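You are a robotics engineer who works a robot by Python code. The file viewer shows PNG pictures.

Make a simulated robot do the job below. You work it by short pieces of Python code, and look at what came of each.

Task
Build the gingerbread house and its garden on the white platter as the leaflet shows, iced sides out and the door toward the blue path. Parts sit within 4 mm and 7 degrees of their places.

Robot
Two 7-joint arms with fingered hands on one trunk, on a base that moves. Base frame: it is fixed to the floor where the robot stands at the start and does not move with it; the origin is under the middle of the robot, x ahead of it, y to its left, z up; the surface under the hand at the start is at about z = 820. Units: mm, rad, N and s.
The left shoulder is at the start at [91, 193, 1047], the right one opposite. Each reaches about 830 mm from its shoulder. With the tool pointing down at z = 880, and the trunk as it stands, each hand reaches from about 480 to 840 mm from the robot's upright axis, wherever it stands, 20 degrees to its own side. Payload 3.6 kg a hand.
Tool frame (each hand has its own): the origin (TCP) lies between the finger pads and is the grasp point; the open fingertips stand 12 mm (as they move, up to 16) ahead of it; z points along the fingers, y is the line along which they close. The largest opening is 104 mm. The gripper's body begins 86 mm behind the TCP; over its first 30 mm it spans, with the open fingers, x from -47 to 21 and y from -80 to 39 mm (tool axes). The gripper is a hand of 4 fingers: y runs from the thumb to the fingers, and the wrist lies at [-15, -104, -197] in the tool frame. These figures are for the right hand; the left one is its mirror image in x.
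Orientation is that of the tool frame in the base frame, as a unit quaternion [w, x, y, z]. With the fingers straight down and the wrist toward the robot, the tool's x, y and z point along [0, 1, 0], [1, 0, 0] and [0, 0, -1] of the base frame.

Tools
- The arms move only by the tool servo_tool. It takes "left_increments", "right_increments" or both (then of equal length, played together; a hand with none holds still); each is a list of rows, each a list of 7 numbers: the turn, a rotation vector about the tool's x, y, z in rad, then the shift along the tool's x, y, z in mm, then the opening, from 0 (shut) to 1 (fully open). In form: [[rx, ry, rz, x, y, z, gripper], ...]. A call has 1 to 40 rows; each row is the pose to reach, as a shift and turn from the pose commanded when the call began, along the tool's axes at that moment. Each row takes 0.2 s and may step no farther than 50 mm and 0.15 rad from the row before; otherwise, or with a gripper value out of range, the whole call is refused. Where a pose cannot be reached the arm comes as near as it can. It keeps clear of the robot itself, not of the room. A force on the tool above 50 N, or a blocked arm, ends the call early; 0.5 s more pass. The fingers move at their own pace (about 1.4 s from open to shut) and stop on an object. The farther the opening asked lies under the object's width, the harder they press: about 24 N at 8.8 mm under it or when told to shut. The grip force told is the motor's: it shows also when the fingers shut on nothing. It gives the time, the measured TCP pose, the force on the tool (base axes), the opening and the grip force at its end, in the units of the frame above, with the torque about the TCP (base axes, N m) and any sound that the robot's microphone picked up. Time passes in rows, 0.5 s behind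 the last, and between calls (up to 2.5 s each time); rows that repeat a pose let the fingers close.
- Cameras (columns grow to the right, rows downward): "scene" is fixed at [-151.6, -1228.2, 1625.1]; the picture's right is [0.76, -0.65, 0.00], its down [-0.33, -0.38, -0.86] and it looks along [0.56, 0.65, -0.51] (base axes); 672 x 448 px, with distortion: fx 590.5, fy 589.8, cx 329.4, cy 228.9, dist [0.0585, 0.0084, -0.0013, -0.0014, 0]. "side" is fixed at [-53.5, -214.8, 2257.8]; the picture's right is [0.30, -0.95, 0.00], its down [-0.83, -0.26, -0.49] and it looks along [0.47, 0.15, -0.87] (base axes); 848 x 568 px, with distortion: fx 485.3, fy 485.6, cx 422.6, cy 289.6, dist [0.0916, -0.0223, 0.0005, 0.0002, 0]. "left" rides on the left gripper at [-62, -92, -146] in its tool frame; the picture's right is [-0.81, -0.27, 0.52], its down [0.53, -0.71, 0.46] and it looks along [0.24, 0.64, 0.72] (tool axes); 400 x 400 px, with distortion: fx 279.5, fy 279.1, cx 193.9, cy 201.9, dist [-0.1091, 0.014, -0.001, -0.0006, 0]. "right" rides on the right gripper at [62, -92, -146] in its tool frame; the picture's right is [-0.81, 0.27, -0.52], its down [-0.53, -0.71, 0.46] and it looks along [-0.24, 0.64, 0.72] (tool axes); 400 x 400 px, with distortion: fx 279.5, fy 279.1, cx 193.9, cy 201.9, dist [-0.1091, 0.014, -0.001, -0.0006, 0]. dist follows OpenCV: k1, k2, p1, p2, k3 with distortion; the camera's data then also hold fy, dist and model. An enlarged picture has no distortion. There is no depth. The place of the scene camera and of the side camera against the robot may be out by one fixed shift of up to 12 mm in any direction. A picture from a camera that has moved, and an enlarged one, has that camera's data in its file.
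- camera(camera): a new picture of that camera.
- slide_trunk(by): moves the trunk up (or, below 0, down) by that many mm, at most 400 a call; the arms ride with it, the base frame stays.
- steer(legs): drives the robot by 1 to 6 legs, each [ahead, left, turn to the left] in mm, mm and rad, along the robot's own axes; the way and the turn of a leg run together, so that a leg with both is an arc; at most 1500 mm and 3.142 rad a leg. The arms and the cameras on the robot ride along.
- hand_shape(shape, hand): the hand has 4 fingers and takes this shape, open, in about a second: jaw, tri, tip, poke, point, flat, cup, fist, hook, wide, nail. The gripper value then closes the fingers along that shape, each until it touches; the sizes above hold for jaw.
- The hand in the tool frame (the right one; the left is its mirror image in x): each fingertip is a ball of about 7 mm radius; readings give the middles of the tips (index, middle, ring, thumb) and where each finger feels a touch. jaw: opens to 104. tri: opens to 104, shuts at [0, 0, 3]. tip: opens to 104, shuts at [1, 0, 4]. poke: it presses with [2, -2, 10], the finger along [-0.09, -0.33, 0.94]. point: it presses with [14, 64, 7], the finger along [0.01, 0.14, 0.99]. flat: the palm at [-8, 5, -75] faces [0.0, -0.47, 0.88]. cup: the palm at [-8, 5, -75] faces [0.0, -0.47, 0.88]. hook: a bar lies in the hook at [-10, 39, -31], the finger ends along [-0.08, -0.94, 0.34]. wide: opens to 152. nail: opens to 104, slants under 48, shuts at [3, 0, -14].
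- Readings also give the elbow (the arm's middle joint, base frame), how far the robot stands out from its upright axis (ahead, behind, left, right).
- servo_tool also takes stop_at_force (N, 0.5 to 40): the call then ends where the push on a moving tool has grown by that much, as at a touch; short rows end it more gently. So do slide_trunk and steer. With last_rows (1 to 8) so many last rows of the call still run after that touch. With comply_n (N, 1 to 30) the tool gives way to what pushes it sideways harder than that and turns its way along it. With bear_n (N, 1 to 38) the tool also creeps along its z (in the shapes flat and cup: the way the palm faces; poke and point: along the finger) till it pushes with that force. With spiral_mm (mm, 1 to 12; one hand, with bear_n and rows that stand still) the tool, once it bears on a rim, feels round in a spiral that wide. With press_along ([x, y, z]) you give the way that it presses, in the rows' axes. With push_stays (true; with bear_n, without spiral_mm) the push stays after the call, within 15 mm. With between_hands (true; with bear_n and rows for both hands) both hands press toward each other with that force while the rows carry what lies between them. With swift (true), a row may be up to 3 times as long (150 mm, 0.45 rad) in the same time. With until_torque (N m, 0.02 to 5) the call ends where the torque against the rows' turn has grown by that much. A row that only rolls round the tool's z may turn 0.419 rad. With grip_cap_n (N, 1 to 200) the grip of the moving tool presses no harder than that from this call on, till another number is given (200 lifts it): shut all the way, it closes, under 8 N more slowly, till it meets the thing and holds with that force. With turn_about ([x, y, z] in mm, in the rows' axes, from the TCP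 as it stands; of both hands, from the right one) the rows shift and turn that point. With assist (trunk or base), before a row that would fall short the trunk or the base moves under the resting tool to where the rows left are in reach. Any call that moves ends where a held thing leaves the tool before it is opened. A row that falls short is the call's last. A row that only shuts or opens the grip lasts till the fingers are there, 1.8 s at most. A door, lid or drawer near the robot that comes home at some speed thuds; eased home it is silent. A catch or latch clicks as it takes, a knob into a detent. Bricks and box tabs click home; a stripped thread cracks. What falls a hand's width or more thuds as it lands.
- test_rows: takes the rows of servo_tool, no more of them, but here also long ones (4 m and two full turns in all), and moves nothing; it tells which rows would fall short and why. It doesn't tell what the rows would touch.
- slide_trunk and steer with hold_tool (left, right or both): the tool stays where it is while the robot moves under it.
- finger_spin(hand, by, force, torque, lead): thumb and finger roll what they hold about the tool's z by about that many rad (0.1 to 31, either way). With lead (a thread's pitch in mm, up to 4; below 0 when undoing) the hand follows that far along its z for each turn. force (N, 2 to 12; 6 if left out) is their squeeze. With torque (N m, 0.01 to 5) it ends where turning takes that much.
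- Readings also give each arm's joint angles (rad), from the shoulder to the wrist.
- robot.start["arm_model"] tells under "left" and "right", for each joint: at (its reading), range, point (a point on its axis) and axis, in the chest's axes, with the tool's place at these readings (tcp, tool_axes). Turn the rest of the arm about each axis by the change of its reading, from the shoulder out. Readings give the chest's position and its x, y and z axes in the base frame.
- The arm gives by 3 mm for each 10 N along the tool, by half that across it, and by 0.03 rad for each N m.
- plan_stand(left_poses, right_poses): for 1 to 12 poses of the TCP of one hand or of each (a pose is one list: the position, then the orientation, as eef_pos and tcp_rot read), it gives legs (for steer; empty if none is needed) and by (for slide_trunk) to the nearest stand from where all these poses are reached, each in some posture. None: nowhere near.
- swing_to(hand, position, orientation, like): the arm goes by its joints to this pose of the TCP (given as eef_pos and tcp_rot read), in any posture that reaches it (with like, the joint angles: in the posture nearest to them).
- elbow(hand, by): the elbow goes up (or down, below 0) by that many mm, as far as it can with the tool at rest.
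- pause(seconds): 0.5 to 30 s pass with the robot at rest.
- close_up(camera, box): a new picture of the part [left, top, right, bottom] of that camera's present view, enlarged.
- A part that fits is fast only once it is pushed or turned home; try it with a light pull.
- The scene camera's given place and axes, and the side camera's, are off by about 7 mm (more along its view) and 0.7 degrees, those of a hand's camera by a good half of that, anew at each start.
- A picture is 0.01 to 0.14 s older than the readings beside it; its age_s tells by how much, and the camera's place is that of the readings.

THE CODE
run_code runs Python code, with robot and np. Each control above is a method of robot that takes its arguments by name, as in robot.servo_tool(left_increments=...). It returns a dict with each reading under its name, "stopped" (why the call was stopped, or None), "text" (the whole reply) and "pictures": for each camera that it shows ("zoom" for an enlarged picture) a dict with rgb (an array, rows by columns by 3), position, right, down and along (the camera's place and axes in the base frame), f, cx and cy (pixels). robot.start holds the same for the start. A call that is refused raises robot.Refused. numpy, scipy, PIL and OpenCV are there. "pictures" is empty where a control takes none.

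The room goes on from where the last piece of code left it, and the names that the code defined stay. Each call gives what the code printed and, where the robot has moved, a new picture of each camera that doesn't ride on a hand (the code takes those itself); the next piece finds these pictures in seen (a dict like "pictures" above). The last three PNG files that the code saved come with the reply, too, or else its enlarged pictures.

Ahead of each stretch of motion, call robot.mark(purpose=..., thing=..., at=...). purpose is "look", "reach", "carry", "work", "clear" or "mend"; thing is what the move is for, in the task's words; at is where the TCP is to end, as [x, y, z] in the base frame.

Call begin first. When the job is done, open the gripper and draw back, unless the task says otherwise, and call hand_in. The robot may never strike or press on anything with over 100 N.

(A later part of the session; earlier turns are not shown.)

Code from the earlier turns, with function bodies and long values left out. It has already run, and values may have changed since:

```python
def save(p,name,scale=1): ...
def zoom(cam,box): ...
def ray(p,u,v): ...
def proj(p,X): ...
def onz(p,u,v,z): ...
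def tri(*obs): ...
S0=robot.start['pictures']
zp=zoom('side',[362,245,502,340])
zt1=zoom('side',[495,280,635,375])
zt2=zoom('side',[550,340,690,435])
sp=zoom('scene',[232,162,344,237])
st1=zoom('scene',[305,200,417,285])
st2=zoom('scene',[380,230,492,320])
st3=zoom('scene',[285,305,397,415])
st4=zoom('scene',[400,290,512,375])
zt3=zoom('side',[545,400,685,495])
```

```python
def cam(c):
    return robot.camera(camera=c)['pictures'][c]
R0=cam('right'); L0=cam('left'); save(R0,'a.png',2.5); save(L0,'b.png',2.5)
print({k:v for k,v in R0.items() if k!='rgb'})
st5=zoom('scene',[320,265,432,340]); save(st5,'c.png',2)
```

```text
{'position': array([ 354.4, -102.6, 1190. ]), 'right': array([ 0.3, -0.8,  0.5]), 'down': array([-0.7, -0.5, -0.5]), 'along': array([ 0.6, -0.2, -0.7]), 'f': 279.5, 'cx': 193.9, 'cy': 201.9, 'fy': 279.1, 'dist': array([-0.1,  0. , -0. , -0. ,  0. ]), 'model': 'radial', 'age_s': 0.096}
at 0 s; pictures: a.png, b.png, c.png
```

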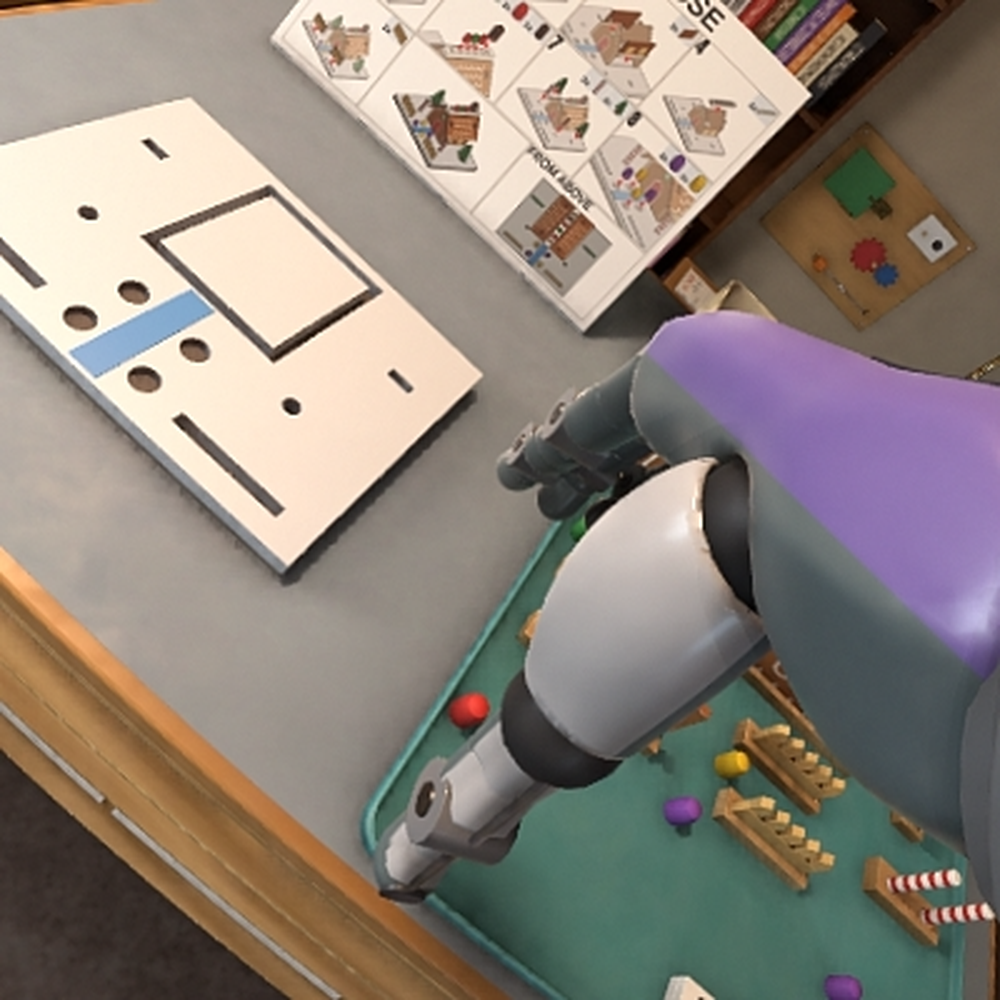

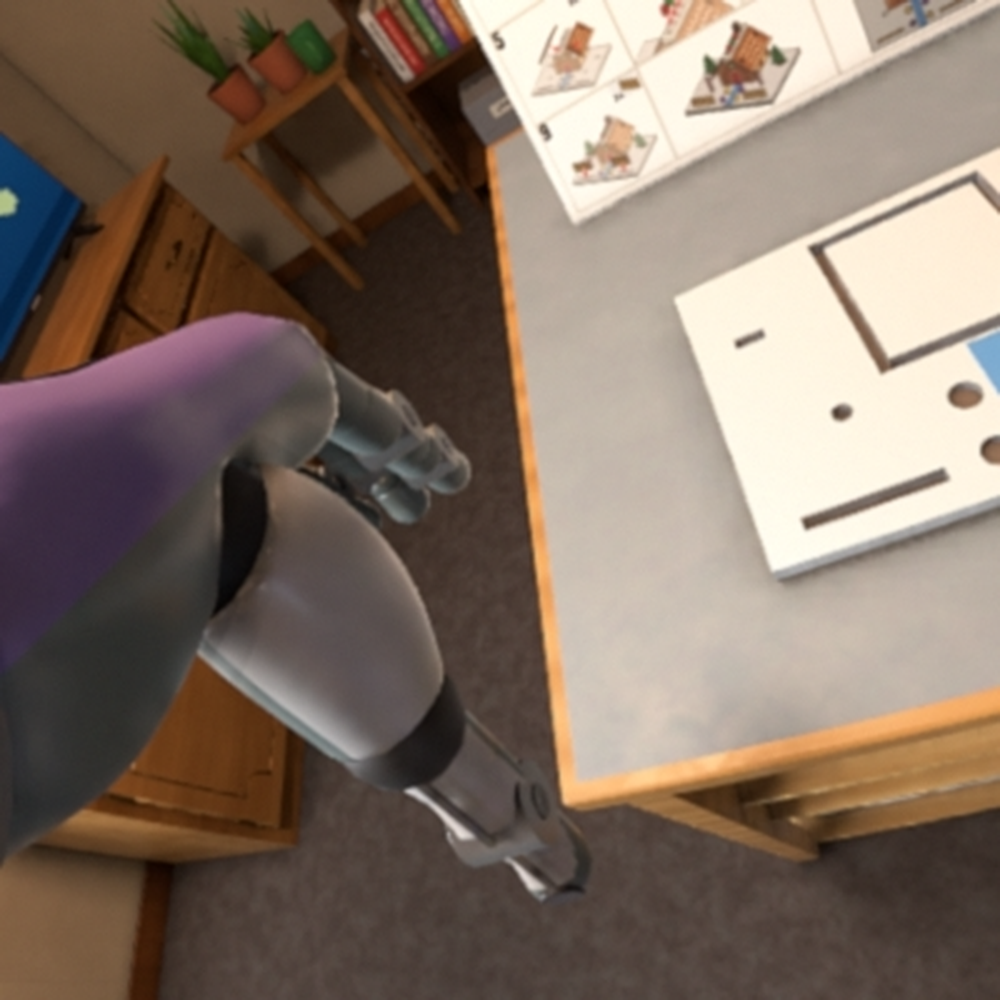

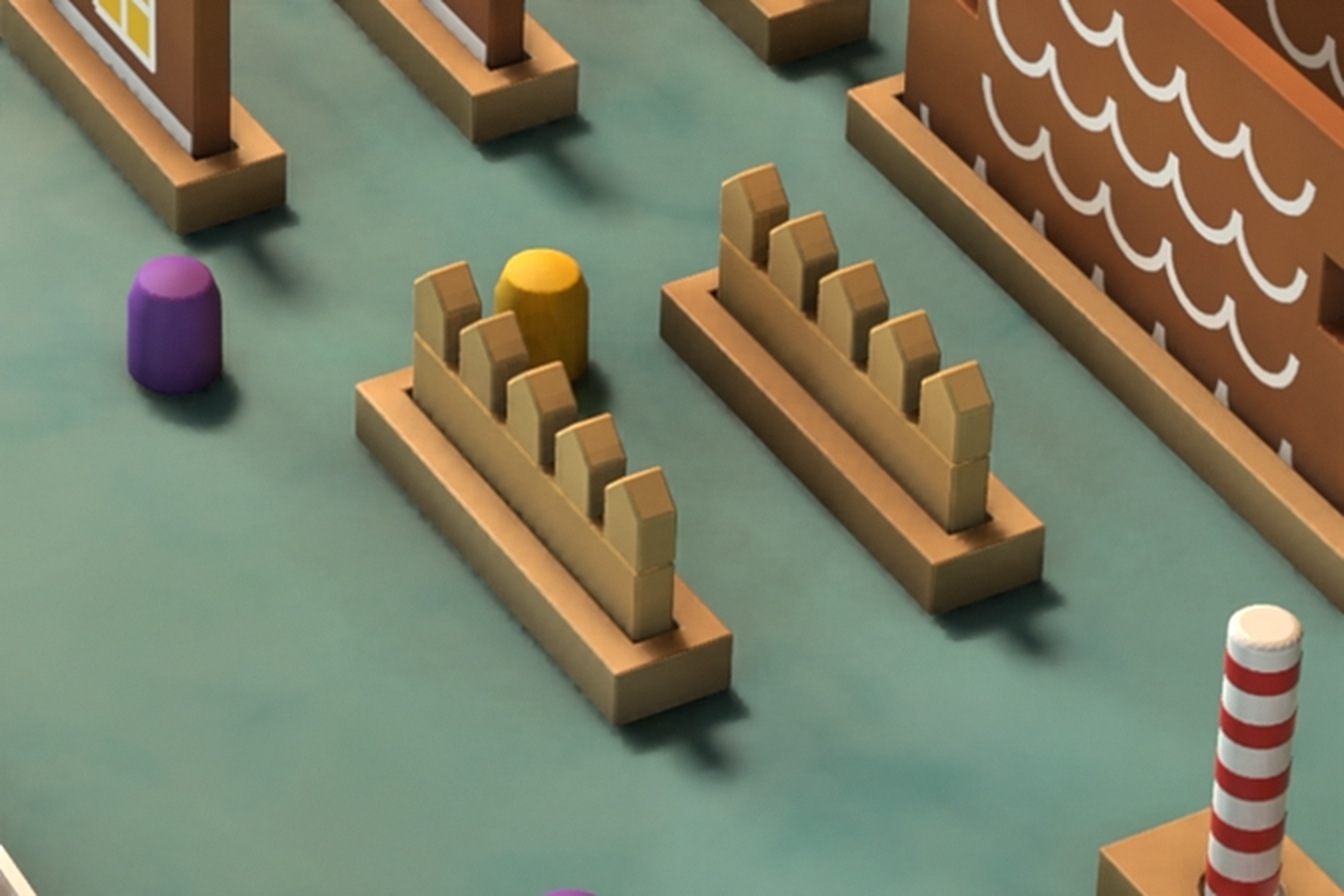

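```python
z1=zoom('right',[192,55,259,122]); z2=zoom('right',[150,15,217,82]); z3=zoom('right',[228,40,295,107]); z4=zoom('right',[160,0,227,67])
print(z1['rgb'].shape,z1['f'])
im=np.vstack([np.hstack([z1['rgb'],z2['rgb']]),np.hstack([z3['rgb'],z4['rgb']])]); save(im,'a.png',1.8)
```

```text
(400, 400, 3) 1554.4
at 0 s; pictures: a.png
```

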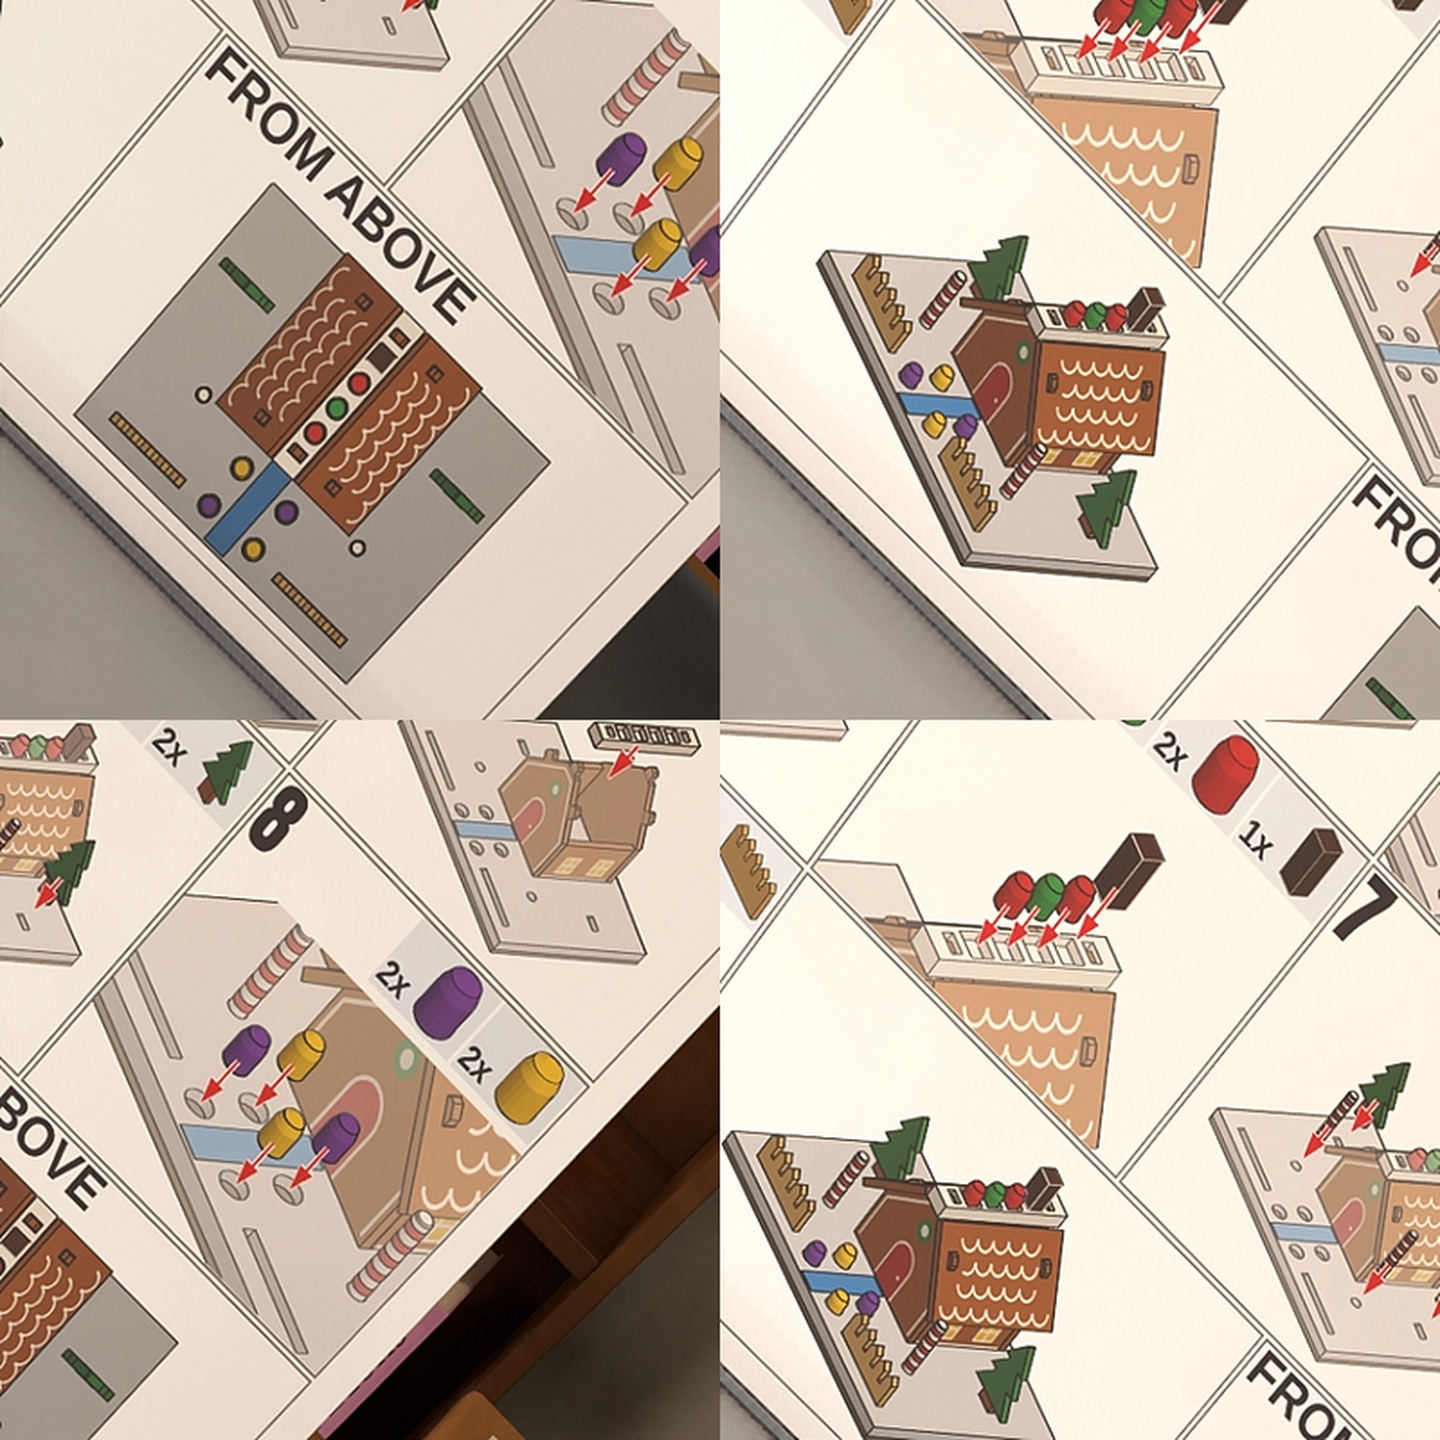

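```python
rz1=zoom('right',[0,30,200,230]); lz1=zoom('left',[260,60,400,240])
save(rz1,'a.png',3); save(lz1,'b.png',3)
print(rz1['f'],lz1['f'])
def zoomgrid(c,box,size):
    l,t,r,b=box; w,h=size
    nx=max(1,int(np.ceil((r-l)/w/0.9))); ny=max(1,int(np.ceil((b-t)/h/0.9)))
    out=[]
    for y in np.linspace(t,b-h,ny):
        for x in np.linspace(l,r-w,nx):
            z=zoom(c,[int(x),int(y),int(x+w),int(y+h)]); z['cam']=c; out.append(z)
    return out
RZ0=zoomgrid('right',[0,30,200,240],(70,70)); LZ0=zoomgrid('left',[262,60,400,240],(70,70))
RZ0t=zoomgrid('right',[150,250,400,400],(70,70))
print(len(RZ0),len(LZ0),len(RZ0t))
rz2=zoom('right',[250,250,400,400]); save(rz2,'c.png',3)
```

```text
506.0 566.3
16 9 12
at 0 s; pictures: a.png, b.png, c.png
```

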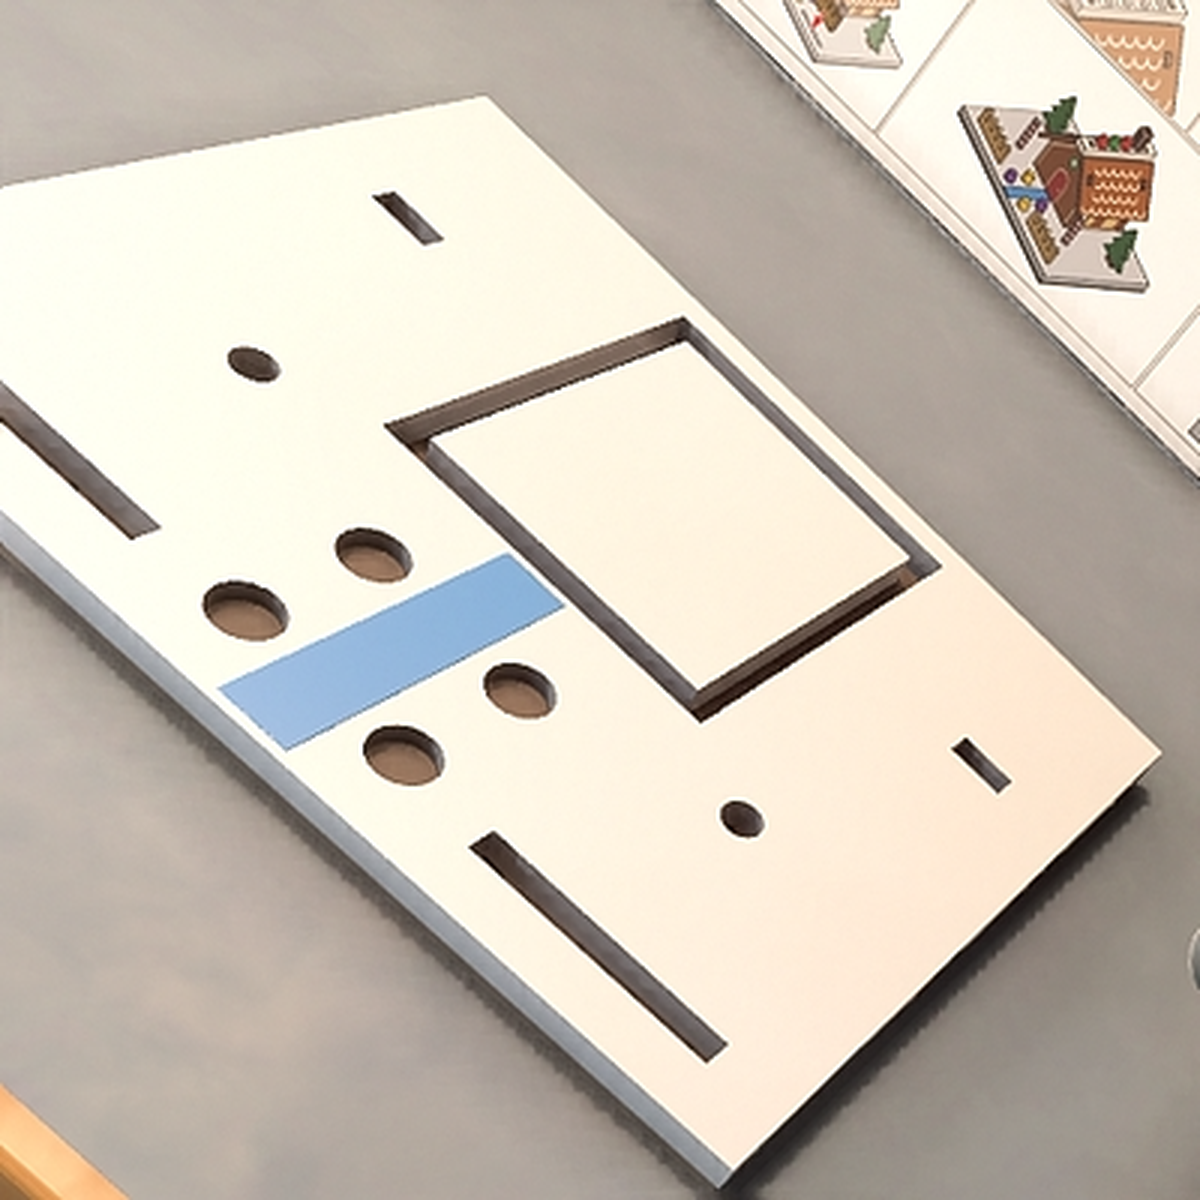

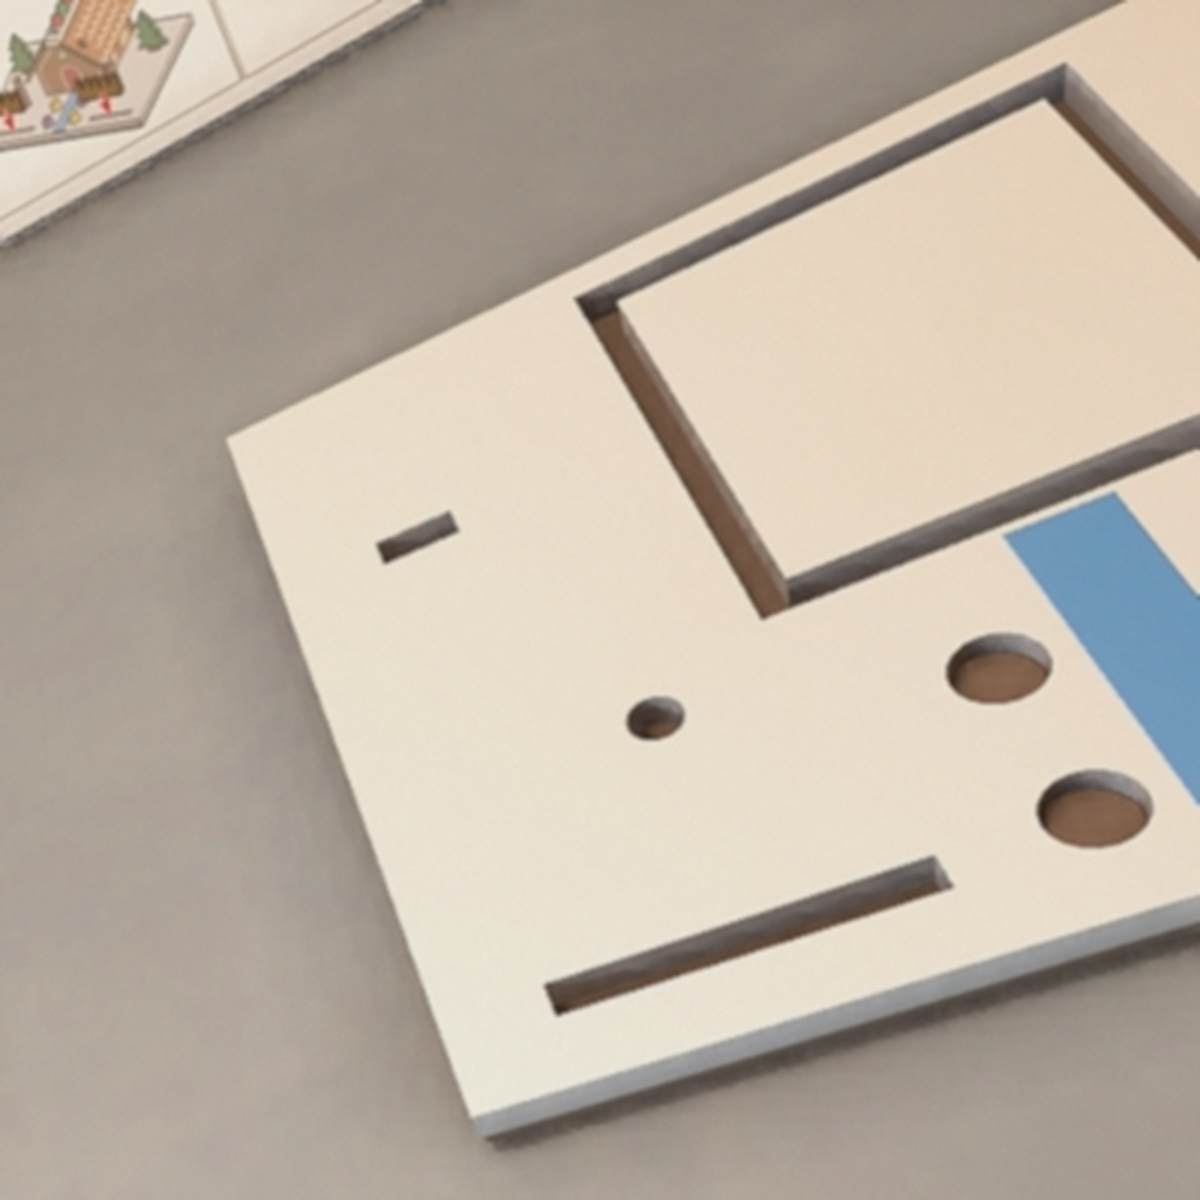

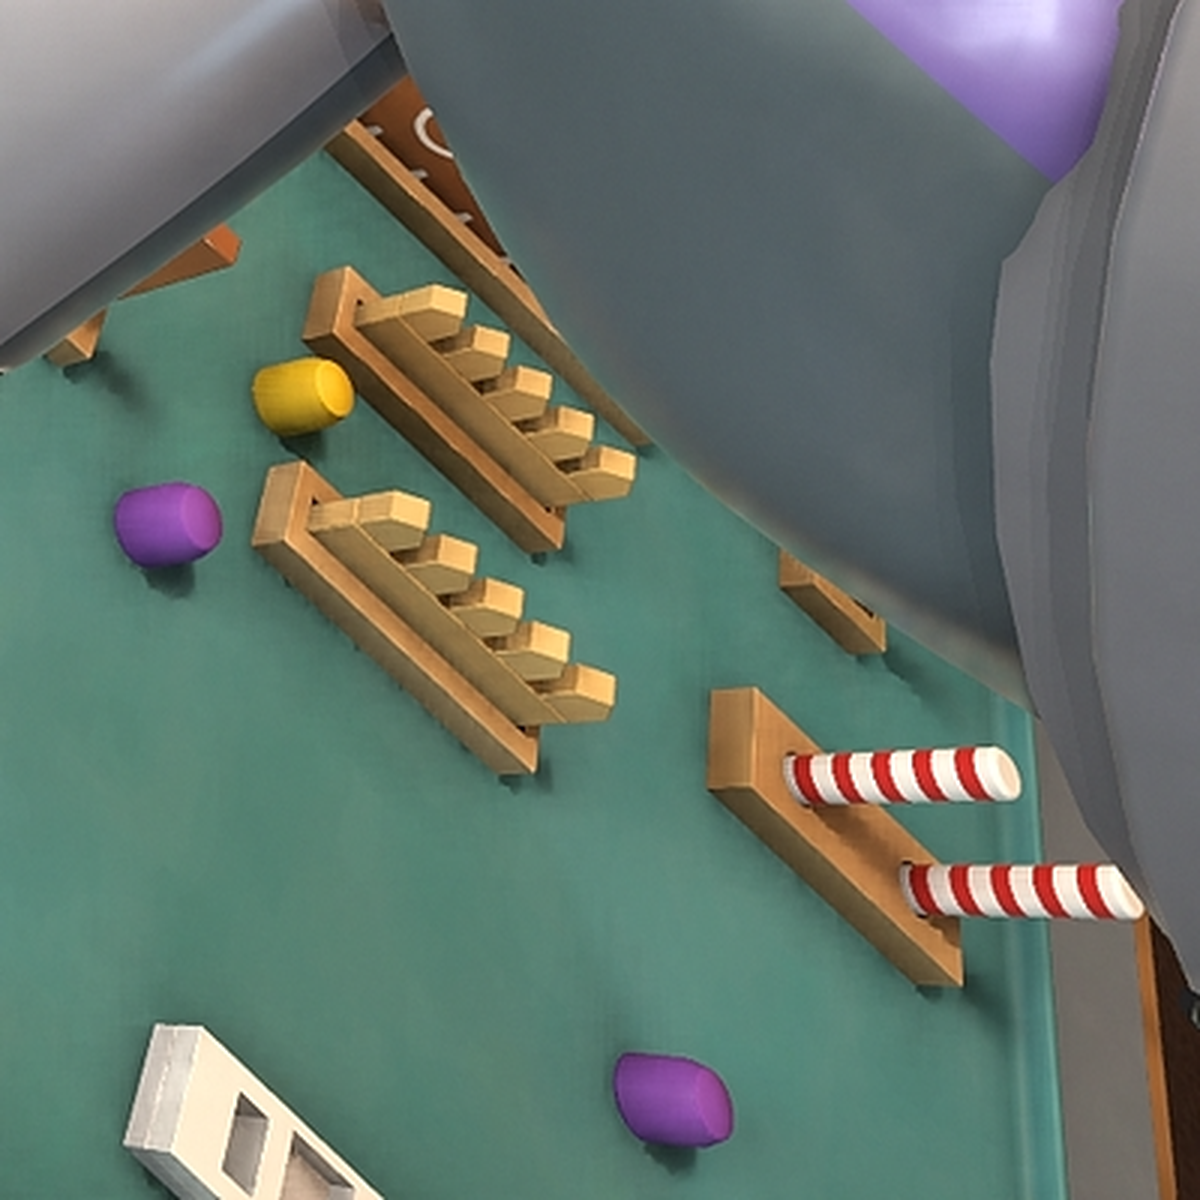

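```python
from scipy.spatial.transform import Rotation as Rot
from scipy.optimize import least_squares
for p in (zp,zt1,zt2,zt3): p['cam']='side'
for p in (sp,st1,st2,st3,st4,st5): p['cam']='scene'
for p in (rz1,rz2,R0): p['cam']='right'
for p in (lz1,L0): p['cam']='left'
OBS=[]
def add(p,s,d):
    for k,(u,v) in d.items(): OBS.append((k,p,(u+.5)/s-.5,(v+.5)/s-.5))
add(zp,1.8,dict(pBL=(500.5,30.5),pBR=(1378,473),pFL=(85.5,586),goBL=(748,187.5),goBR=(1080,355),goFR=(875,666),goFL=(536,488),giBL=(757.5,220),giBR=(1039,365),giFR=(862,632),giFL=(575,480),
  cL=(426.5,481.5),cR=(933.5,751.5),g1=(569,625),g2=(716,704),g3=(499.5,726),g4=(647,806),bBL=(668,568),bBR=(729,600),bFL=(504,805),bFR=(566,838),tLBL=(466,213),tLFR=(506,262),tRBL=(1140,561),tRFR=(1186,613),fLBR=(421,680),fLFL=(184,579),fRBL=(732,849),fRFR=(955,1000)))
add(sp,2,dict(pBL=(729,99),pBR=(1304,621),goBL=(853,256),goBR=(1066,451),goFR=(570,573),goFL=(376,365),giBL=(836,277),giBR=(1016,445),giFR=(591,550),giFL=(423,373),cL=(272,330),cR=(557,644),g1=(290,454),g2=(370.5,545.5),bBL=(442,450),bBR=(475,487),tLBL=(540,191),tLFR=(540,228),tRBL=(952,596),tRFR=(958,642)))
add(rz1,3,dict(pBL=(486,96),pBR=(1162,752),pFR=(732,1168),goBL=(684,316),goBR=(941,571),goFR=(700,722),goFL=(384,426),giBL=(684,342),giBR=(908,557),giFR=(697,692),giFL=(430,437),cL=(253,363),cR=(742,819),g1=(373,554),g2=(520,690),g3=(245,610),g4=(403,755),bBL=(506,553),bBR=(565,606),bFL=(219,688),bFR=(285,750),tRBL=(969,737),tRFR=(998,794),fLBR=(160,527),fRBL=(495,831),fRFR=(707,1063)))
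add(lz1,3,dict(pBL=(227,438),pFL=(474,1116),goBL=(574,298),goBR=(1066,63),goFL=(763,619),giBL=(617,303),giBR=(1045,99),giFL=(787,579),cL=(655,718),g1=(999,668),g3=(1094,808),bBL=(1004,536),bBR=(1115,492),tLBL=(376,544),tLFR=(458,530),fLBR=(935,855),fLFL=(557,1016)))
# tray: holder top corners  (F front/B back, L/R)
add(zt1,1.8,dict(hw1FR=(531,916),hw1BR=(560,866),hw1FL=(127,711),hw1BL=(163,658),hw2FR=(625,737),hw2BR=(653,686),hw2FL=(226,536),hg1FR=(730,569),hg1BR=(754,518),hg1FL=(314,361),hr1FR=(1379,902),hr1FL=(811,620),hr1BL=(846,567),w1FL=(188,636),w1FR=(554,823),w2FL=(289,458),w2FR=(651,643),r1FR=(1452,780),r1FL=(914,511),r2FL=(1004,332),y1=(172,808),y2=(813,918)))
add(st1,2,dict(hw1FR=(391,848),hw1BR=(490,820),hw1FL=(143,571),hw2FR=(654,767),hw2BR=(747,741),hw2FL=(391,499),hg1FR=(916,698),hg1BR=(1004,673),hg1FL=(623,424),hr1FL=(985,763),w1FL=(185,386),w1FR=(408,621),w2FL=(437,318),w2FR=(671,545),r1FL=(1049,492),r2FL=(1303,418),y1=(99,609)))
add(st2,2,dict(hr1FR=(652,827),hr1FL=(223,424),r1FR=(696,521),r1FL=(286,166),r2FL=(524,98),hf2FR=(292,818),hf2BR=(387,791),hf2FL=(67,585),hr2FR=(899,739),hr2BR=(987,712)))
add(zt2,1.8,dict(hr1FR=(807,265),r1FR=(879,141),hf2FR=(592,381),hf2BR=(617,326),hf2FL=(270,223),hf1FR=(505,576),hf1BR=(531,519),hf1FL=(180,409),hf1BL=(216,353),hcFR=(1157,754),hcBR=(1190,665),hcFL=(835,586),hcBL=(874,502),c1=(1001,518),c2=(1186,613),p1=(52,406),p2=(660,825),y2=(239,282),ht1FR=(1153,446),ht1FL=(1031,386),ht2FR=(1226,255),ht2FL=(1105,198),hr2FR=(881,80),hr2BR=(904,30)))
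add(st4,2,dict(hcFR=(492,782),hcBR=(627,729),hcFL=(210,488),c1=(357,290),c2=(521,450),ht1FR=(765,553),ht1FL=(655,447),ht2FR=(1038,446),ht2FL=(924,346),hr1FR=(443,248),hr2FR=(706,153)))
add(st5,2,dict(hf1FR=(616,675),hf1BR=(732,633),hf1FL=(356,385),hf2FR=(932,564),hf2BR=(1045,526),hf2FL=(661,286),p1=(174,276),y2=(543,270)))
add(st3,2,dict(p2=(889,300),r2=(776,464),rdFR=(538,477),rdBR=(634,445),rdFL=(281,91),rdBL=(369,65),chA=(815,644),chB=(894,655),chC=(879,709),chD=(799,701)))
add(zt3,1.8,dict(p2=(721,191),r2=(783,428),rdFR=(606,540),rdBR=(643,460),chA=(1087,639),chB=(1123,707),chC=(1064,729),chD=(1028,662),hcFR=(1220,121),hcBR=(1254,32)))
add(rz2,3,dict(hf1FL=(287,540),hf1BL=(305,461),hf1FR=(535,773),hf2FL=(333,335),hf2BL=(349,266),hcFL=(752,789),hcBL=(757,687),hcFR=(962,986),rdFL=(172,1152),rdBL=(203,1025),y2=(335,389),p1=(202,517),p2=(715,1104),c1=(1008,773)))
CAL={c:np.zeros(6) for c in ('side','scene','right','left')}  # rotvec(cam axes), shift (cam axes)
def corr(p,cal=None):
    c=(cal or CAL)[p['cam']]
    A=np.array([p['right'],p['down'],p['along']],float).T
    U,_,Vt=np.linalg.svd(A); A=U@Vt
    pos=np.array(p['position'])+A@c[3:]
    A=A@Rot.from_rotvec(c[:3]).as_matrix()
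    q=dict(p); q.update(position=pos,right=A[:,0],down=A[:,1],along=A[:,2]); return q
names=sorted({o[0] for o in OBS}); names=[n for n in names if sum(o[0]==n for o in OBS)>=2 and len({o[1]['cam'] for o in OBS if o[0]==n})>=2]
X0=np.array([tri(*[(o[1],o[2],o[3]) for o in OBS if o[0]==n])[0] for n in names])
cams=['side','scene','right','left']
plat=[i for i,n in enumerate(names) if n[0] in 'pgcbtf' and n not in('p1','p2','c1','c2','chA','chB','chC','chD')]
hold=[i for i,n in enumerate(names) if n[0]=='h' and n[1]!='c']
def res(x):
    cal={c:x[6*i:6*i+6] for i,c in enumerate(cams)}; sh=x[24:27]; X=x[27:].reshape(-1,3); r=[]; cc={}
    for k,p,u,v in OBS:
        if k not in names: continue
        if id(p) not in cc: cc[id(p)]=corr(p,cal)
        r+=list((proj(cc[id(p)],X[names.index(k)])[0]-[u,v])/0.6)
    for c in cams:
        A=np.array([S0[c][a] for a in('right','down','along')]) if c in S0 else None
        if A is not None: r+=list(cal[c][:3]/0.008)+list((cal[c][3:]-A@sh)/[4,4,7])
        else: r+=list(cal[c][:3]/0.004)+list(cal[c][3:]/[2,2,3.5])
    r+=list(sh/6); r+=list((X[plat,2]-X[plat,2].mean())/0.1)+list((X[hold,2]-X[hold,2].mean())/0.3)
    return np.array(r)
s=least_squares(res,np.r_[np.zeros(27),X0.ravel()],loss='soft_l1',x_scale='jac')
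for i,c in enumerate(cams): CAL[c]=s.x[6*i:6*i+6]; print(c,np.degrees(CAL[c][:3]).round(2).tolist(),CAL[c][3:])
print(s.x[24:27],np.sqrt(np.mean(s.fun**2)))
PT=dict(zip(names,s.x[27:].reshape(-1,3)))
for n in names: print(n,PT[n],[round(float(np.linalg.norm(proj(corr(p),PT[n])[0]-[u,v])),1) for k,p,u,v in OBS if k==n])
```

```text
side [-0.31, -0.69, -0.1] [13.8 -2.9  2. ]
scene [-0.01, -0.31, 0.32] [-2.2  6.2  1. ]
right [0.11, 0.47, -0.06] [-1.8  0.2 -4.7]
left [0.0, 0.16, -0.03] [-3.1 -0.7 -4.3]
[-0.  0. -0.] 3.80772184850003
bBL [678.6  17.6 843.9] [0.2, 0.4, 0.3, 0.1]
bBR [673.5  -3.4 843.9] [0.2, 0.4, 0.3, 0.1]
bFL [587.5  39.5 843.9] [0.4, 0.4]
bFR [582.5  18.7 843.9] [0.3, 0.4]
c1 [ 560.8 -668.5  898.8] [3.0, 0.5, 0.2]
c2 [ 548.8 -716.9  898.9] [2.0, 0.8]
cL [684.9  97.6 843.9] [0.2, 0.5, 0.0, 0.1]
cR [642.9 -77.3 843.9] [0.1, 0.0, 0.1]
chA [ 368.4 -700.9  876.1] [22.8, 11.3]
chB [ 366.1 -708.9  880. ] [7.2, 17.5]
chC [ 368.4 -702.5  858. ] [7.4, 30.2]
chD [ 364.  -693.9  857.1] [11.0, 11.1]
fLBR [619.6  77.  843.9] [0.2, 0.1, 0.2]
fLFL [630.4 157.2 843.9] [0.1, 0.2]
fRBL [594.1 -29.5 843.9] [0.3, 0.5]
fRFR [ 567.3 -105.9  843.9] [0.2, 0.3]
g1 [650.6  40.1 843.9] [0.3, 0.4, 0.2, 0.3]
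g2 [638.5 -10.5 843.9] [0.1, 0.2, 0.1]
g3 [611.9  49.4 843.9] [0.1, 0.1, 0.1]
g4 [599.8  -1.1 843.9] [0.2, 0.3]
giBL [806.6  28.7 843.9] [0.3, 0.5, 0.6, 0.5]
giBR [782.2 -71.1 843.9] [1.0, 0.8, 0.4, 0.5]
giFL [699.3  54.3 843.9] [0.2, 0.8, 0.5, 0.3]
giFR [675.3 -45.8 843.9] [1.0, 0.9, 0.6]
goBL [817.2  35.1 843.9] [0.2, 0.2, 0.1, 0.0]
goBR [789.  -81.9 843.9] [0.4, 1.0, 1.4, 0.4]
goFL [693.   64.7 843.9] [0.1, 0.3, 0.5, 0.2]
goFR [665.2 -52.1 843.9] [0.4, 0.1, 0.4]
hcBL [ 578.5 -653.   843. ] [0.4, 1.6]
hcBR [ 557.7 -739.1  843.7] [0.7, 2.9, 1.7]
hcFL [ 551.3 -646.   843. ] [1.0, 0.6, 0.9]
hcFR [ 530.2 -732.6  843.4] [0.1, 0.6, 1.4, 0.8]
hf1BL [ 567.8 -474.4  840.9] [0.4, 0.9]
hf1BR [ 547.  -564.6  841. ] [2.0, 0.7]
hf1FL [ 546.4 -468.6  840.8] [4.2, 0.5, 1.5]
hf1FR [ 524.4 -559.5  841. ] [6.2, 0.5, 0.5]
hf2BR [ 609.5 -579.9  840.8] [1.1, 0.6, 1.5]
hf2FL [ 609.6 -483.2  840.7] [0.2, 2.4, 0.8, 2.3]
hf2FR [ 587.4 -573.9  840.9] [1.0, 6.7, 0.2]
hg1BR [ 709.6 -439.7  840.9] [0.9, 0.7]
hg1FL [ 719.9 -305.6  840.9] [1.6, 3.3]
hg1FR [ 689.7 -434.9  840.9] [2.2, 4.6]
hr1FL [ 681.7 -461.2  840.6] [0.4, 0.2, 1.0]
hr1FR [ 642.1 -626.2  841.1] [3.6, 2.1, 4.3, 2.1]
hr2BR [ 725.7 -646.6  840.8] [1.2, 2.5]
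hr2FR [ 704.8 -640.6  840.9] [0.9, 3.5, 0.3]
ht1FL [ 626.1 -691.6  840.6] [0.4, 0.5]
ht1FR [ 617.7 -724.6  840.9] [1.8, 0.9]
ht2FL [ 689.2 -706.3  840.4] [0.5, 0.9]
ht2FR [ 680.8 -739.4  840.9] [1.9, 0.9]
hw1BR [ 585.1 -406.   840.8] [0.7, 0.6]
hw1FL [ 592.3 -278.6  840.7] [3.3, 1.2]
hw1FR [ 563.9 -401.1  840.9] [6.4, 4.7]
hw2BR [ 647.7 -421.1  840.9] [0.7, 0.6]
hw2FL [ 655.5 -293.5  840.8] [2.3, 1.1]
hw2FR [ 627.4 -416.   840.9] [3.2, 4.5]
p1 [ 534.5 -431.9  850.6] [0.7, 0.2, 0.6]
p2 [ 467.9 -606.6  850.6] [0.5, 0.1, 0.2, 0.4]
pBL [850.7 129.3 843.9] [0.3, 0.6, 0.3, 0.5]
pBR [ 776.5 -180.8  843.9] [1.2, 0.5, 0.3]
pFL [619.1 184.9 843.9] [0.3, 0.4]
r1FL [ 686.6 -471.   913.3] [1.1, 0.2, 0.9]
r1FR [ 649.7 -621.9  913.8] [0.7, 1.1, 0.2]
r2 [ 410.6 -629.8  850.4] [0.7, 0.7]
r2FL [ 749.6 -486.4  913.2] [0.3, 0.7, 0.4]
rdBL [ 436.  -448.8  843.1] [0.2, 0.2]
rdBR [ 394.3 -598.5  843.8] [0.9, 0.8]
rdFL [ 412.4 -442.5  843.3] [0.0, 0.0]
rdFR [ 371.  -592.1  843.9] [0.5, 0.5]
tLBL [781.  117.7 843.9] [0.3, 0.2, 0.2]
tLFR [767.9  99.8 843.9] [0.5, 0.2, 0.7]
tRBL [ 724.1 -119.1  843.9] [0.2, 0.3, 1.1]
tRFR [ 711.1 -137.1  843.9] [0.4, 0.8, 0.1]
w1FL [ 598.4 -287.6  891.7] [0.1, 0.1]
w1FR [ 572.  -395.3  893. ] [2.6, 1.3]
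w2FL [ 660.9 -302.8  891.9] [0.2, 0.1]
w2FR [ 633.7 -410.8  893.5] [1.0, 0.8]
y1 [ 564.7 -296.8  850.5] [0.1, 0.1]
y2 [ 586.6 -475.2  850.4] [0.4, 1.1, 0.7, 0.6]
at 0 s; pictures: none, as the robot has not moved
```

```python
bad={'chA','chB','chC','chD','hf1FR','hf2FR','hg1FR','hr1FR','hw1FR','hw2FR','hf1FL','hw1FL','hr2FR','hg1FL','c1','c2','w1FR','w2FR'}
OBS=[o for o in OBS if o[0] not in bad]
names=[n for n in names if n not in bad]
plat=[i for i,n in enumerate(names) if n[0] in 'pgcbtf' and n not in('p1','p2')]
hold=[i for i,n in enumerate(names) if n[0]=='h' and n[1]!='c']
x0=np.r_[np.concatenate([CAL[c] for c in cams]),[.1,.1,.1],np.array([PT[n] for n in names]).ravel()]
s=least_squares(res,x0,method='lm')
for i,c in enumerate(cams): CAL[c]=s.x[6*i:6*i+6]; print(c,np.degrees(CAL[c][:3]).round(2).tolist(),CAL[c][3:])
print(s.x[24:27],np.sqrt(np.mean(s.fun**2)))
PT=dict(zip(names,s.x[27:].reshape(-1,3)))
d=PT['pBL']-PT['pBR']; psi=np.arctan2(-d[0],d[1]); print('psi',np.degrees(psi))
def Rz(a): return Rot.from_rotvec([0,0,a]).as_matrix()
def Rx(a): return Rot.from_rotvec([a,0,0]).as_matrix()
def Ry(a): return Rot.from_rotvec([0,a,0]).as_matrix()
HC=np.mean([PT[k] for k in('goBL','goBR','goFL','goFR','giBL','giBR','giFL','giFR')],0); print(HC)
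def loc(X): return Rz(-psi)@(np.array(X)-HC)
for n in names: print(n,loc(PT[n]),end='; ')
def onplane(p,s,u,v,P0,n):
    o,d=ray(corr(p),(u+.5)/s-.5,(v+.5)/s-.5); return o+d*((P0-o)@n)/(d@n)
ex=Rz(psi)[:,0]
print()
Pg=(PT['w2FL']+ (PT['hg1BR']-PT['hw2BR']))
for nm,(u,v) in dict(eL=(672,236),eR=(940,470),tL=(783,146),tR=(835,184),tabTL=(803,117),tabTR=(824,129),tabBR=(826,177),tabBL=(796,150),botR=(929,677),sRa=(901,355),sRb=(917,326),sRc=(910,297),sRd=(893,290),sRe=(881,310)).items(): print(nm,loc(onplane(st1,2,u,v,Pg,ex)))
for nm,(u,v) in dict(eL=(378,277),eR=(756,470),tL=(571,277),tR=(644,309),tabTL=(596,268),tabTR=(628,281)).items(): print('s',nm,loc(onplane(zt1,1.8,u,v,Pg,ex)))
for nm,(u,v) in dict(h1a=(309,285),h1b=(333,303),h1c=(330,360),h1d=(307,340),h2a=(620,560),h2b=(648,584),h2c=(642,641),h2d=(615,617),bR=(667,801)).items(): print(nm,loc(onplane(st2,2,u,v,PT['r1FL'],ex)))
```

```text
side [-0.19, -0.5, -0.16] [ 7.6 -1.4  2.4]
scene [-0.05, -0.26, 0.32] [-3.2  3.7  0.1]
right [0.16, 0.58, -0.05] [-3.1 -1.3 -4.6]
left [0.08, 0.07, -0.08] [-3.8 -0.6 -3.6]
[-0.  0.  0.] 0.7937224268403292
psi -13.476197333851688
[742.4  -7.3 844.5]
bBL [-66.8  10.8   0. ]; bBR [-66.9 -10.8   0. ]; bFL [-160.6   10.9    0. ]; bFR [-160.6  -10.5    0. ]; cL [-79.4  90.1  -0. ]; cR [-79.5 -89.7   0. ]; fLBR [-138.1   54.8    0. ]; fLFL [-146.3  135.2    0. ]; fRBL [-138.   -54.6    0. ]; fRFR [-146.4 -135.1    0. ]; g1 [-99.4  26.1   0. ]; g2 [-99.4 -25.8   0. ]; g3 [-139.2   26.2    0. ]; g4 [-139.2  -25.7    0. ]; giBL [55.2 51.5 -0. ]; giBR [ 54.8 -51.2   0. ]; giFL [-55.2  51.3  -0. ]; giFR [-55.2 -51.4  -0. ]; goBL [64.1 60.1  0. ]; goBR [ 63.9 -60.2   0. ]; goFL [-63.9  60.    0. ]; goFR [-63.6 -60.1   0. ]; hcBL [  -7.4 -664.9   -1. ]; hcBR [  -7.6 -753.8   -0.4]; hcFL [ -36.1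 -664.3   -0.9]; hcFR [ -36.4 -753.6   -0.5]; hf1BL [ -59.8 -493.5   -3.1]; hf1BR [ -59.5 -586.3   -2.8]; hf2BR [   5.3 -586.4   -3.1]; hf2FL [ -17.2 -492.2   -3.3]; hg1BR [  70.1 -426.8   -3. ]; hr1FL [  47.9 -454.1   -3.4]; hr2BR [ 133.8 -624.7   -3.1]; ht1FL [  47.6 -691.4   -3.3]; ht1FR [  47.2 -725.4   -3. ]; ht2FL [ 112.4 -691.1   -3.5]; ht2FR [ 112.3 -725.1   -3.1]; hw1BR [ -59.  -422.9   -3.2]; hw2BR [   5.5 -423.    -3.1]; hw2FL [ -16.4 -296.6   -3.2]; p1 [-102.3 -459.8    6.6]; p2 [-126.4 -645.4    6.7]; pBL [ 74.7 159.6   0. ]; pBR [  74.7 -159.4    0. ]; pFL [-163.7  159.5    0. ]; r1FL [  54.9 -462.5   69.4]; r1FR [  54.4 -618.    69.9]; r2 [-176.8 -681.2    6.4]; r2FL [ 119.9 -462.8   69.4]; rdBL [-194.3 -499.    -0.9]; rdBR [-200.  -654.6   -0.2]; rdFL [-218.7 -498.3   -0.8]; rdFR [-224.2 -653.7   -0.1]; tLBL [  9.5 131.9   0. ]; tLFR [  1.  111.6   0. ]; tRBL [   9.4 -111.5    0. ]; tRFR [   0.9 -131.9    0. ]; w1FL [ -73.8 -304.5   47.8]; w2FL [  -9.4 -304.8   48. ]; y1 [-104.4 -321.4    6.6]; y2 [ -41.5 -489.8    6.6]; 
eL [  55.2 -300.9   50.6]
eR [  55.2 -419.5   51.3]
tL [  55.2 -349.2   98.4]
tR [  55.2 -371.7   99.8]
tabTL [  55.2 -357.3  109.7]
tabTR [  55.2 -366.3  111. ]
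tabBR [  55.2 -367.8   99.6]
tabBL [  55.2 -354.8  100.1]
botR [  55.2 -419.1   -3.7]
sRa [  55.2 -401.7   71.3]
sRb [  55.2 -407.5   81.9]
sRc [  55.2 -404.2   87.5]
sRd [  55.2 -397.3   85.7]
sRe [  55.2 -392.7   78.2]
s eL [  55.2 -301.8   50.4]
s eR [  55.2 -420.1   48.6]
s tL [  55.2 -351.2   99.1]
s tR [  55.2 -372.8  101.2]
s tabTL [  55.2 -356.3  109.6]
s tabTR [  55.2 -365.6  110.9]
h1a [  54.9 -475.    44.7]
h1b [  54.9 -484.8   45.6]
h1c [  54.9 -485.1   30.3]
h1d [  54.9 -475.6   30.1]
h2a [  54.9 -594.6   45.1]
h2b [  54.9 -604.5   45.3]
h2c [  54.9 -604.4   30.4]
h2d [  54.9 -594.8   30.4]
bR [  54.9 -618.    -2.6]
at 0 s; pictures: none, as the robot has not moved
```

```python
AM=robot.start['arm_model']
def fk(hand,q,chest=None):
    m=AM[hand]; R=np.eye(3); t=np.zeros(3); pts=[];axs=[]
    for i in range(7):
        a=np.array(m['axis'][i]);a=a/np.linalg.norm(a); p=np.array(m['point'][i])
        pts.append(R@p+t); axs.append(R@a)
        th=q[i]-m['at'][i]; K=np.array([[0,-a[2],a[1]],[a[2],0,-a[0]],[-a[1],a[0],0]]); Ri=np.eye(3)+np.sin(th)*K+(1-np.cos(th))*K@K
        t=R@(p-Ri@p)+t; R=R@Ri
    P=R@np.array(m['tcp'])+t; Rt=R@np.array(m['tool_axes']).T
    pts=np.array(pts);axs=np.array(axs)
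    if chest is not None:
        cp,cR=chest; return cR@P+cp,cR@Rt,pts@cR.T+cp,axs@cR.T
    return P,Rt,pts,axs
def chest_of(r): return np.array(r['chest position'],float),np.array(r['chest axes'],float).T
def quatR(q): return Rot.from_quat([q[1],q[2],q[3],q[0]]).as_matrix()
def Rquat(R): q=Rot.from_matrix(R).as_quat(); return [float(q[3]),float(q[0]),float(q[1]),float(q[2])]
CH0=chest_of(robot.start)
print(fk('right',robot.start['right_joint angles'],CH0)[:3])
RD=np.array([[0,1,0],[1,0,0],[0,0,-1.]]).T
def ik(hand,P,R,chest,q0,it=60,center=0.02):
    lim=np.array(AM[hand]['range']); q=np.array(q0,float); mid=lim.mean(1); hw=(lim[:,1]-lim[:,0])/2
    for k in range(it):
        p,r,pts,ax=fk(hand,q,chest)
        e=np.r_[(P-p)/300,Rot.from_matrix(R@r.T).as_rotvec()]
        J=np.vstack([np.cross(ax,p-pts).T/300,ax.T])
        u=(q-mid)/hw; W=1/(1+ (np.abs(u)**12)*5)
        JW=J*W; Jp=JW.T@np.linalg.inv(JW@J.T+1e-4*np.eye(6))
        dq=Jp@e
        if k<it-10: dq+=(np.eye(7)-Jp@J)@(-np.sign(u)*np.abs(u)**5*center*10)
        n=np.abs(dq).max()
        if n>0.3: dq*=0.3/n
        q=np.clip(q+dq,lim[:,0],lim[:,1])
    p,r,pts,ax=fk(hand,q,chest)
    err=np.linalg.norm(P-p)+300*np.linalg.norm(Rot.from_matrix(R@r.T).as_rotvec())
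    return q,err,np.min(np.minimum(q-lim[:,0],lim[:,1]-q)),pts
import time; t0=time.time()
rng=np.random.default_rng(0)
def ikbest(hand,P,R,chest,n=6,elz=930):
    lim=np.array(AM[hand]['range']); out=[]
    for i in range(n):
        q0=np.array(AM[hand]['at']) if i==0 else np.r_[np.array(AM[hand]['at'])[:4],0,0,0]+rng.normal(size=7)*[.3,.3,.5,.3,1.5,1,1.5]
        q,e,m,pts=ik(hand,P,R,chest,np.clip(q0,lim[:,0],lim[:,1]),40)
        if e<1 and pts[3][2]>elz: out.append((m,q,pts))
    return sorted(out,key=lambda o:-o[0])
for dz in (0,200):
  ch=(CH0[0]+[0,0,dz],CH0[1])
  for P in ([600,-400,940],[600,-200,940],[600,100,940],[450,-300,940]):
    s=''
    for yaw in range(-180,180,30):
        o=ikbest('right',np.array(P,float),Rz(np.radians(yaw))@RD,ch,4)
        s+=' %4d:%s'%(yaw,'%.2f'%o[0][0] if o else ' -- ')
    print(dz,P,s)
print(time.time()-t0)
```

```text
(array([ 447. , -165. , 1042.5]), array([[ 0.,  1., -0.],
       [ 1., -0., -0.],
       [-0., -0., -1.]]), array([[  91.8, -124.2, 1047.1],
       [  91.8, -192.2, 1047.1],
       [ 153.5, -262.6, 1048. ],
       [ 313.2, -412.7, 1070.6],
       [ 339.5, -344. , 1133.4],
       [ 342.7, -179.6, 1239.8],
       [ 375.8, -179.7, 1195.8]]))
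0 [600, -400, 940]  -180: --  -150: --  -120:0.10  -90:0.20  -60:0.33  -30:0.53    0:0.55   30:0.49   60:0.43   90: --   120: --   150: -- 
0 [600, -200, 940]  -180: --  -150: --  -120:0.06  -90:0.18  -60:0.26  -30:0.40    0:0.63   30:0.68   60:0.74   90:0.53  120:0.18  150: -- 
0 [600, 100, 940]  -180: --  -150: --  -120: --   -90: --   -60:0.01  -30:0.28    0:0.48   30:0.61   60:0.61   90:0.50  120: --   150: -- 
0 [450, -300, 940]  -180:0.02 -150:0.01 -120:0.01  -90:0.03  -60:0.08  -30:0.16    0:0.20   30:0.36   60:0.41   90:0.42  120:0.22  150: -- 
200 [600, -400, 940]  -180: --  -150: --  -120:0.30  -90:0.42  -60:0.55  -30:0.81    0:0.43   30:1.04   60:0.82   90: --   120: --   150: -- 
200 [600, -200, 940]  -180: --  -150: --  -120:0.23  -90:0.33  -60:0.48  -30:0.50    0:0.50   30:0.27   60:0.56   90:0.82  120:0.41  150: -- 
200 [600, 100, 940]  -180: --  -150: --  -120: --   -90: --   -60: --   -30:0.25    0:0.44   30:0.58   60:0.58   90:0.48  120: --   150: -- 
200 [450, -300, 940]  -180:0.27 -150:0.25 -120:0.24  -90:0.25  -60:0.27  -30:0.18    0:0.23   30:0.39   60:0.61   90:0.58  120:0.38  150:0.36
15.19024109840393
at 0 s; pictures: none, as the robot has not moved
```

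```python
za=zoom('scene',[0,230,330,448]); za['cam']='scene'; save(za,'a.png',2)
zb=zoom('side',[200,280,630,568]); zb['cam']='side'; save(zb,'b.png',1.8)
for c in S0: S0[c]['cam']=c
for nm,(u,v) in dict(FL=(316,302),FR=(672,519),BL=(428,170),BR=(742,330),).items(): print(nm,loc(onz(corr(S0['side']),u,v,828)),onz(corr(S0['side']),u,v,828))
for nm,(u,v) in dict(iron=(104,182),iron2=(60,270),iron3=(0,315)).items(): print(nm,loc(onz(corr(S0['side']),u,v,850)))
for nm,(u,v) in dict(foot1=(183,353),foot2=(83,458),foot3=(127,320),sideb=(210,262),sideb2=(380,90)).items(): print(nm,loc(onz(corr(S0['side']),u,v,0)))
print('robot',loc([0,0,0]))
r=robot.test_rows(right_increments=[[0,0,0,-100,250,100,1]]); print(r['text'])
print(robot.plan_stand(right_poses=[list(HC+Rz(psi)@[60,0,95])+Rquat(Rz(psi+np.pi)@RD)])['text'])
print(robot.plan_stand(left_poses=[list(HC+Rz(psi)@[60,0,95])+Rquat(Rz(psi+np.pi)@RD)])['text'])
```

```text
FL [-257.4  311.8  -16.5] [564.7 355.9 828. ]
FR [-284.4 -872.2  -16.5] [ 262.5 -789.2  828. ]
BL [434.5 291.9 -16.5] [1232.9  175.4  828. ]
BR [ 354.3 -894.2  -16.5] [ 878.5 -959.5  828. ]
iron [-259.4 1264.3    5.5]
iron2 [-595.1 1086.     5.5]
iron3 [-795.4 1101.     5.5]
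foot1 [-545.1 1099.6 -844.5]
foot2 [-1107.8  1105.5  -844.5]
foot3 [-553.8 1464.4 -844.5]
sideb [ -85.6 1360.4 -844.5]
sideb2 [1550.9 1338.7 -844.5]
robot [-723.6 -165.9 -844.5]
every row is in reach
right fingertips at the last pose, as now bent (base frame): [[754.0, -259.0, 939.0], [755.0, -276.0, 938.0], [755.0, -293.0, 942.0], [637.0, -265.0, 940.0]]
legs: [[225.0, 75.0, 0.0], [0.0, 0.0, 1.047]]
by: 0.0
legs: [[225.0, 75.0, 0.0], [0.0, 0.0, -1.047]]
by: 0.0
at 0 s; pictures: scene, side, a.png, b.png
```

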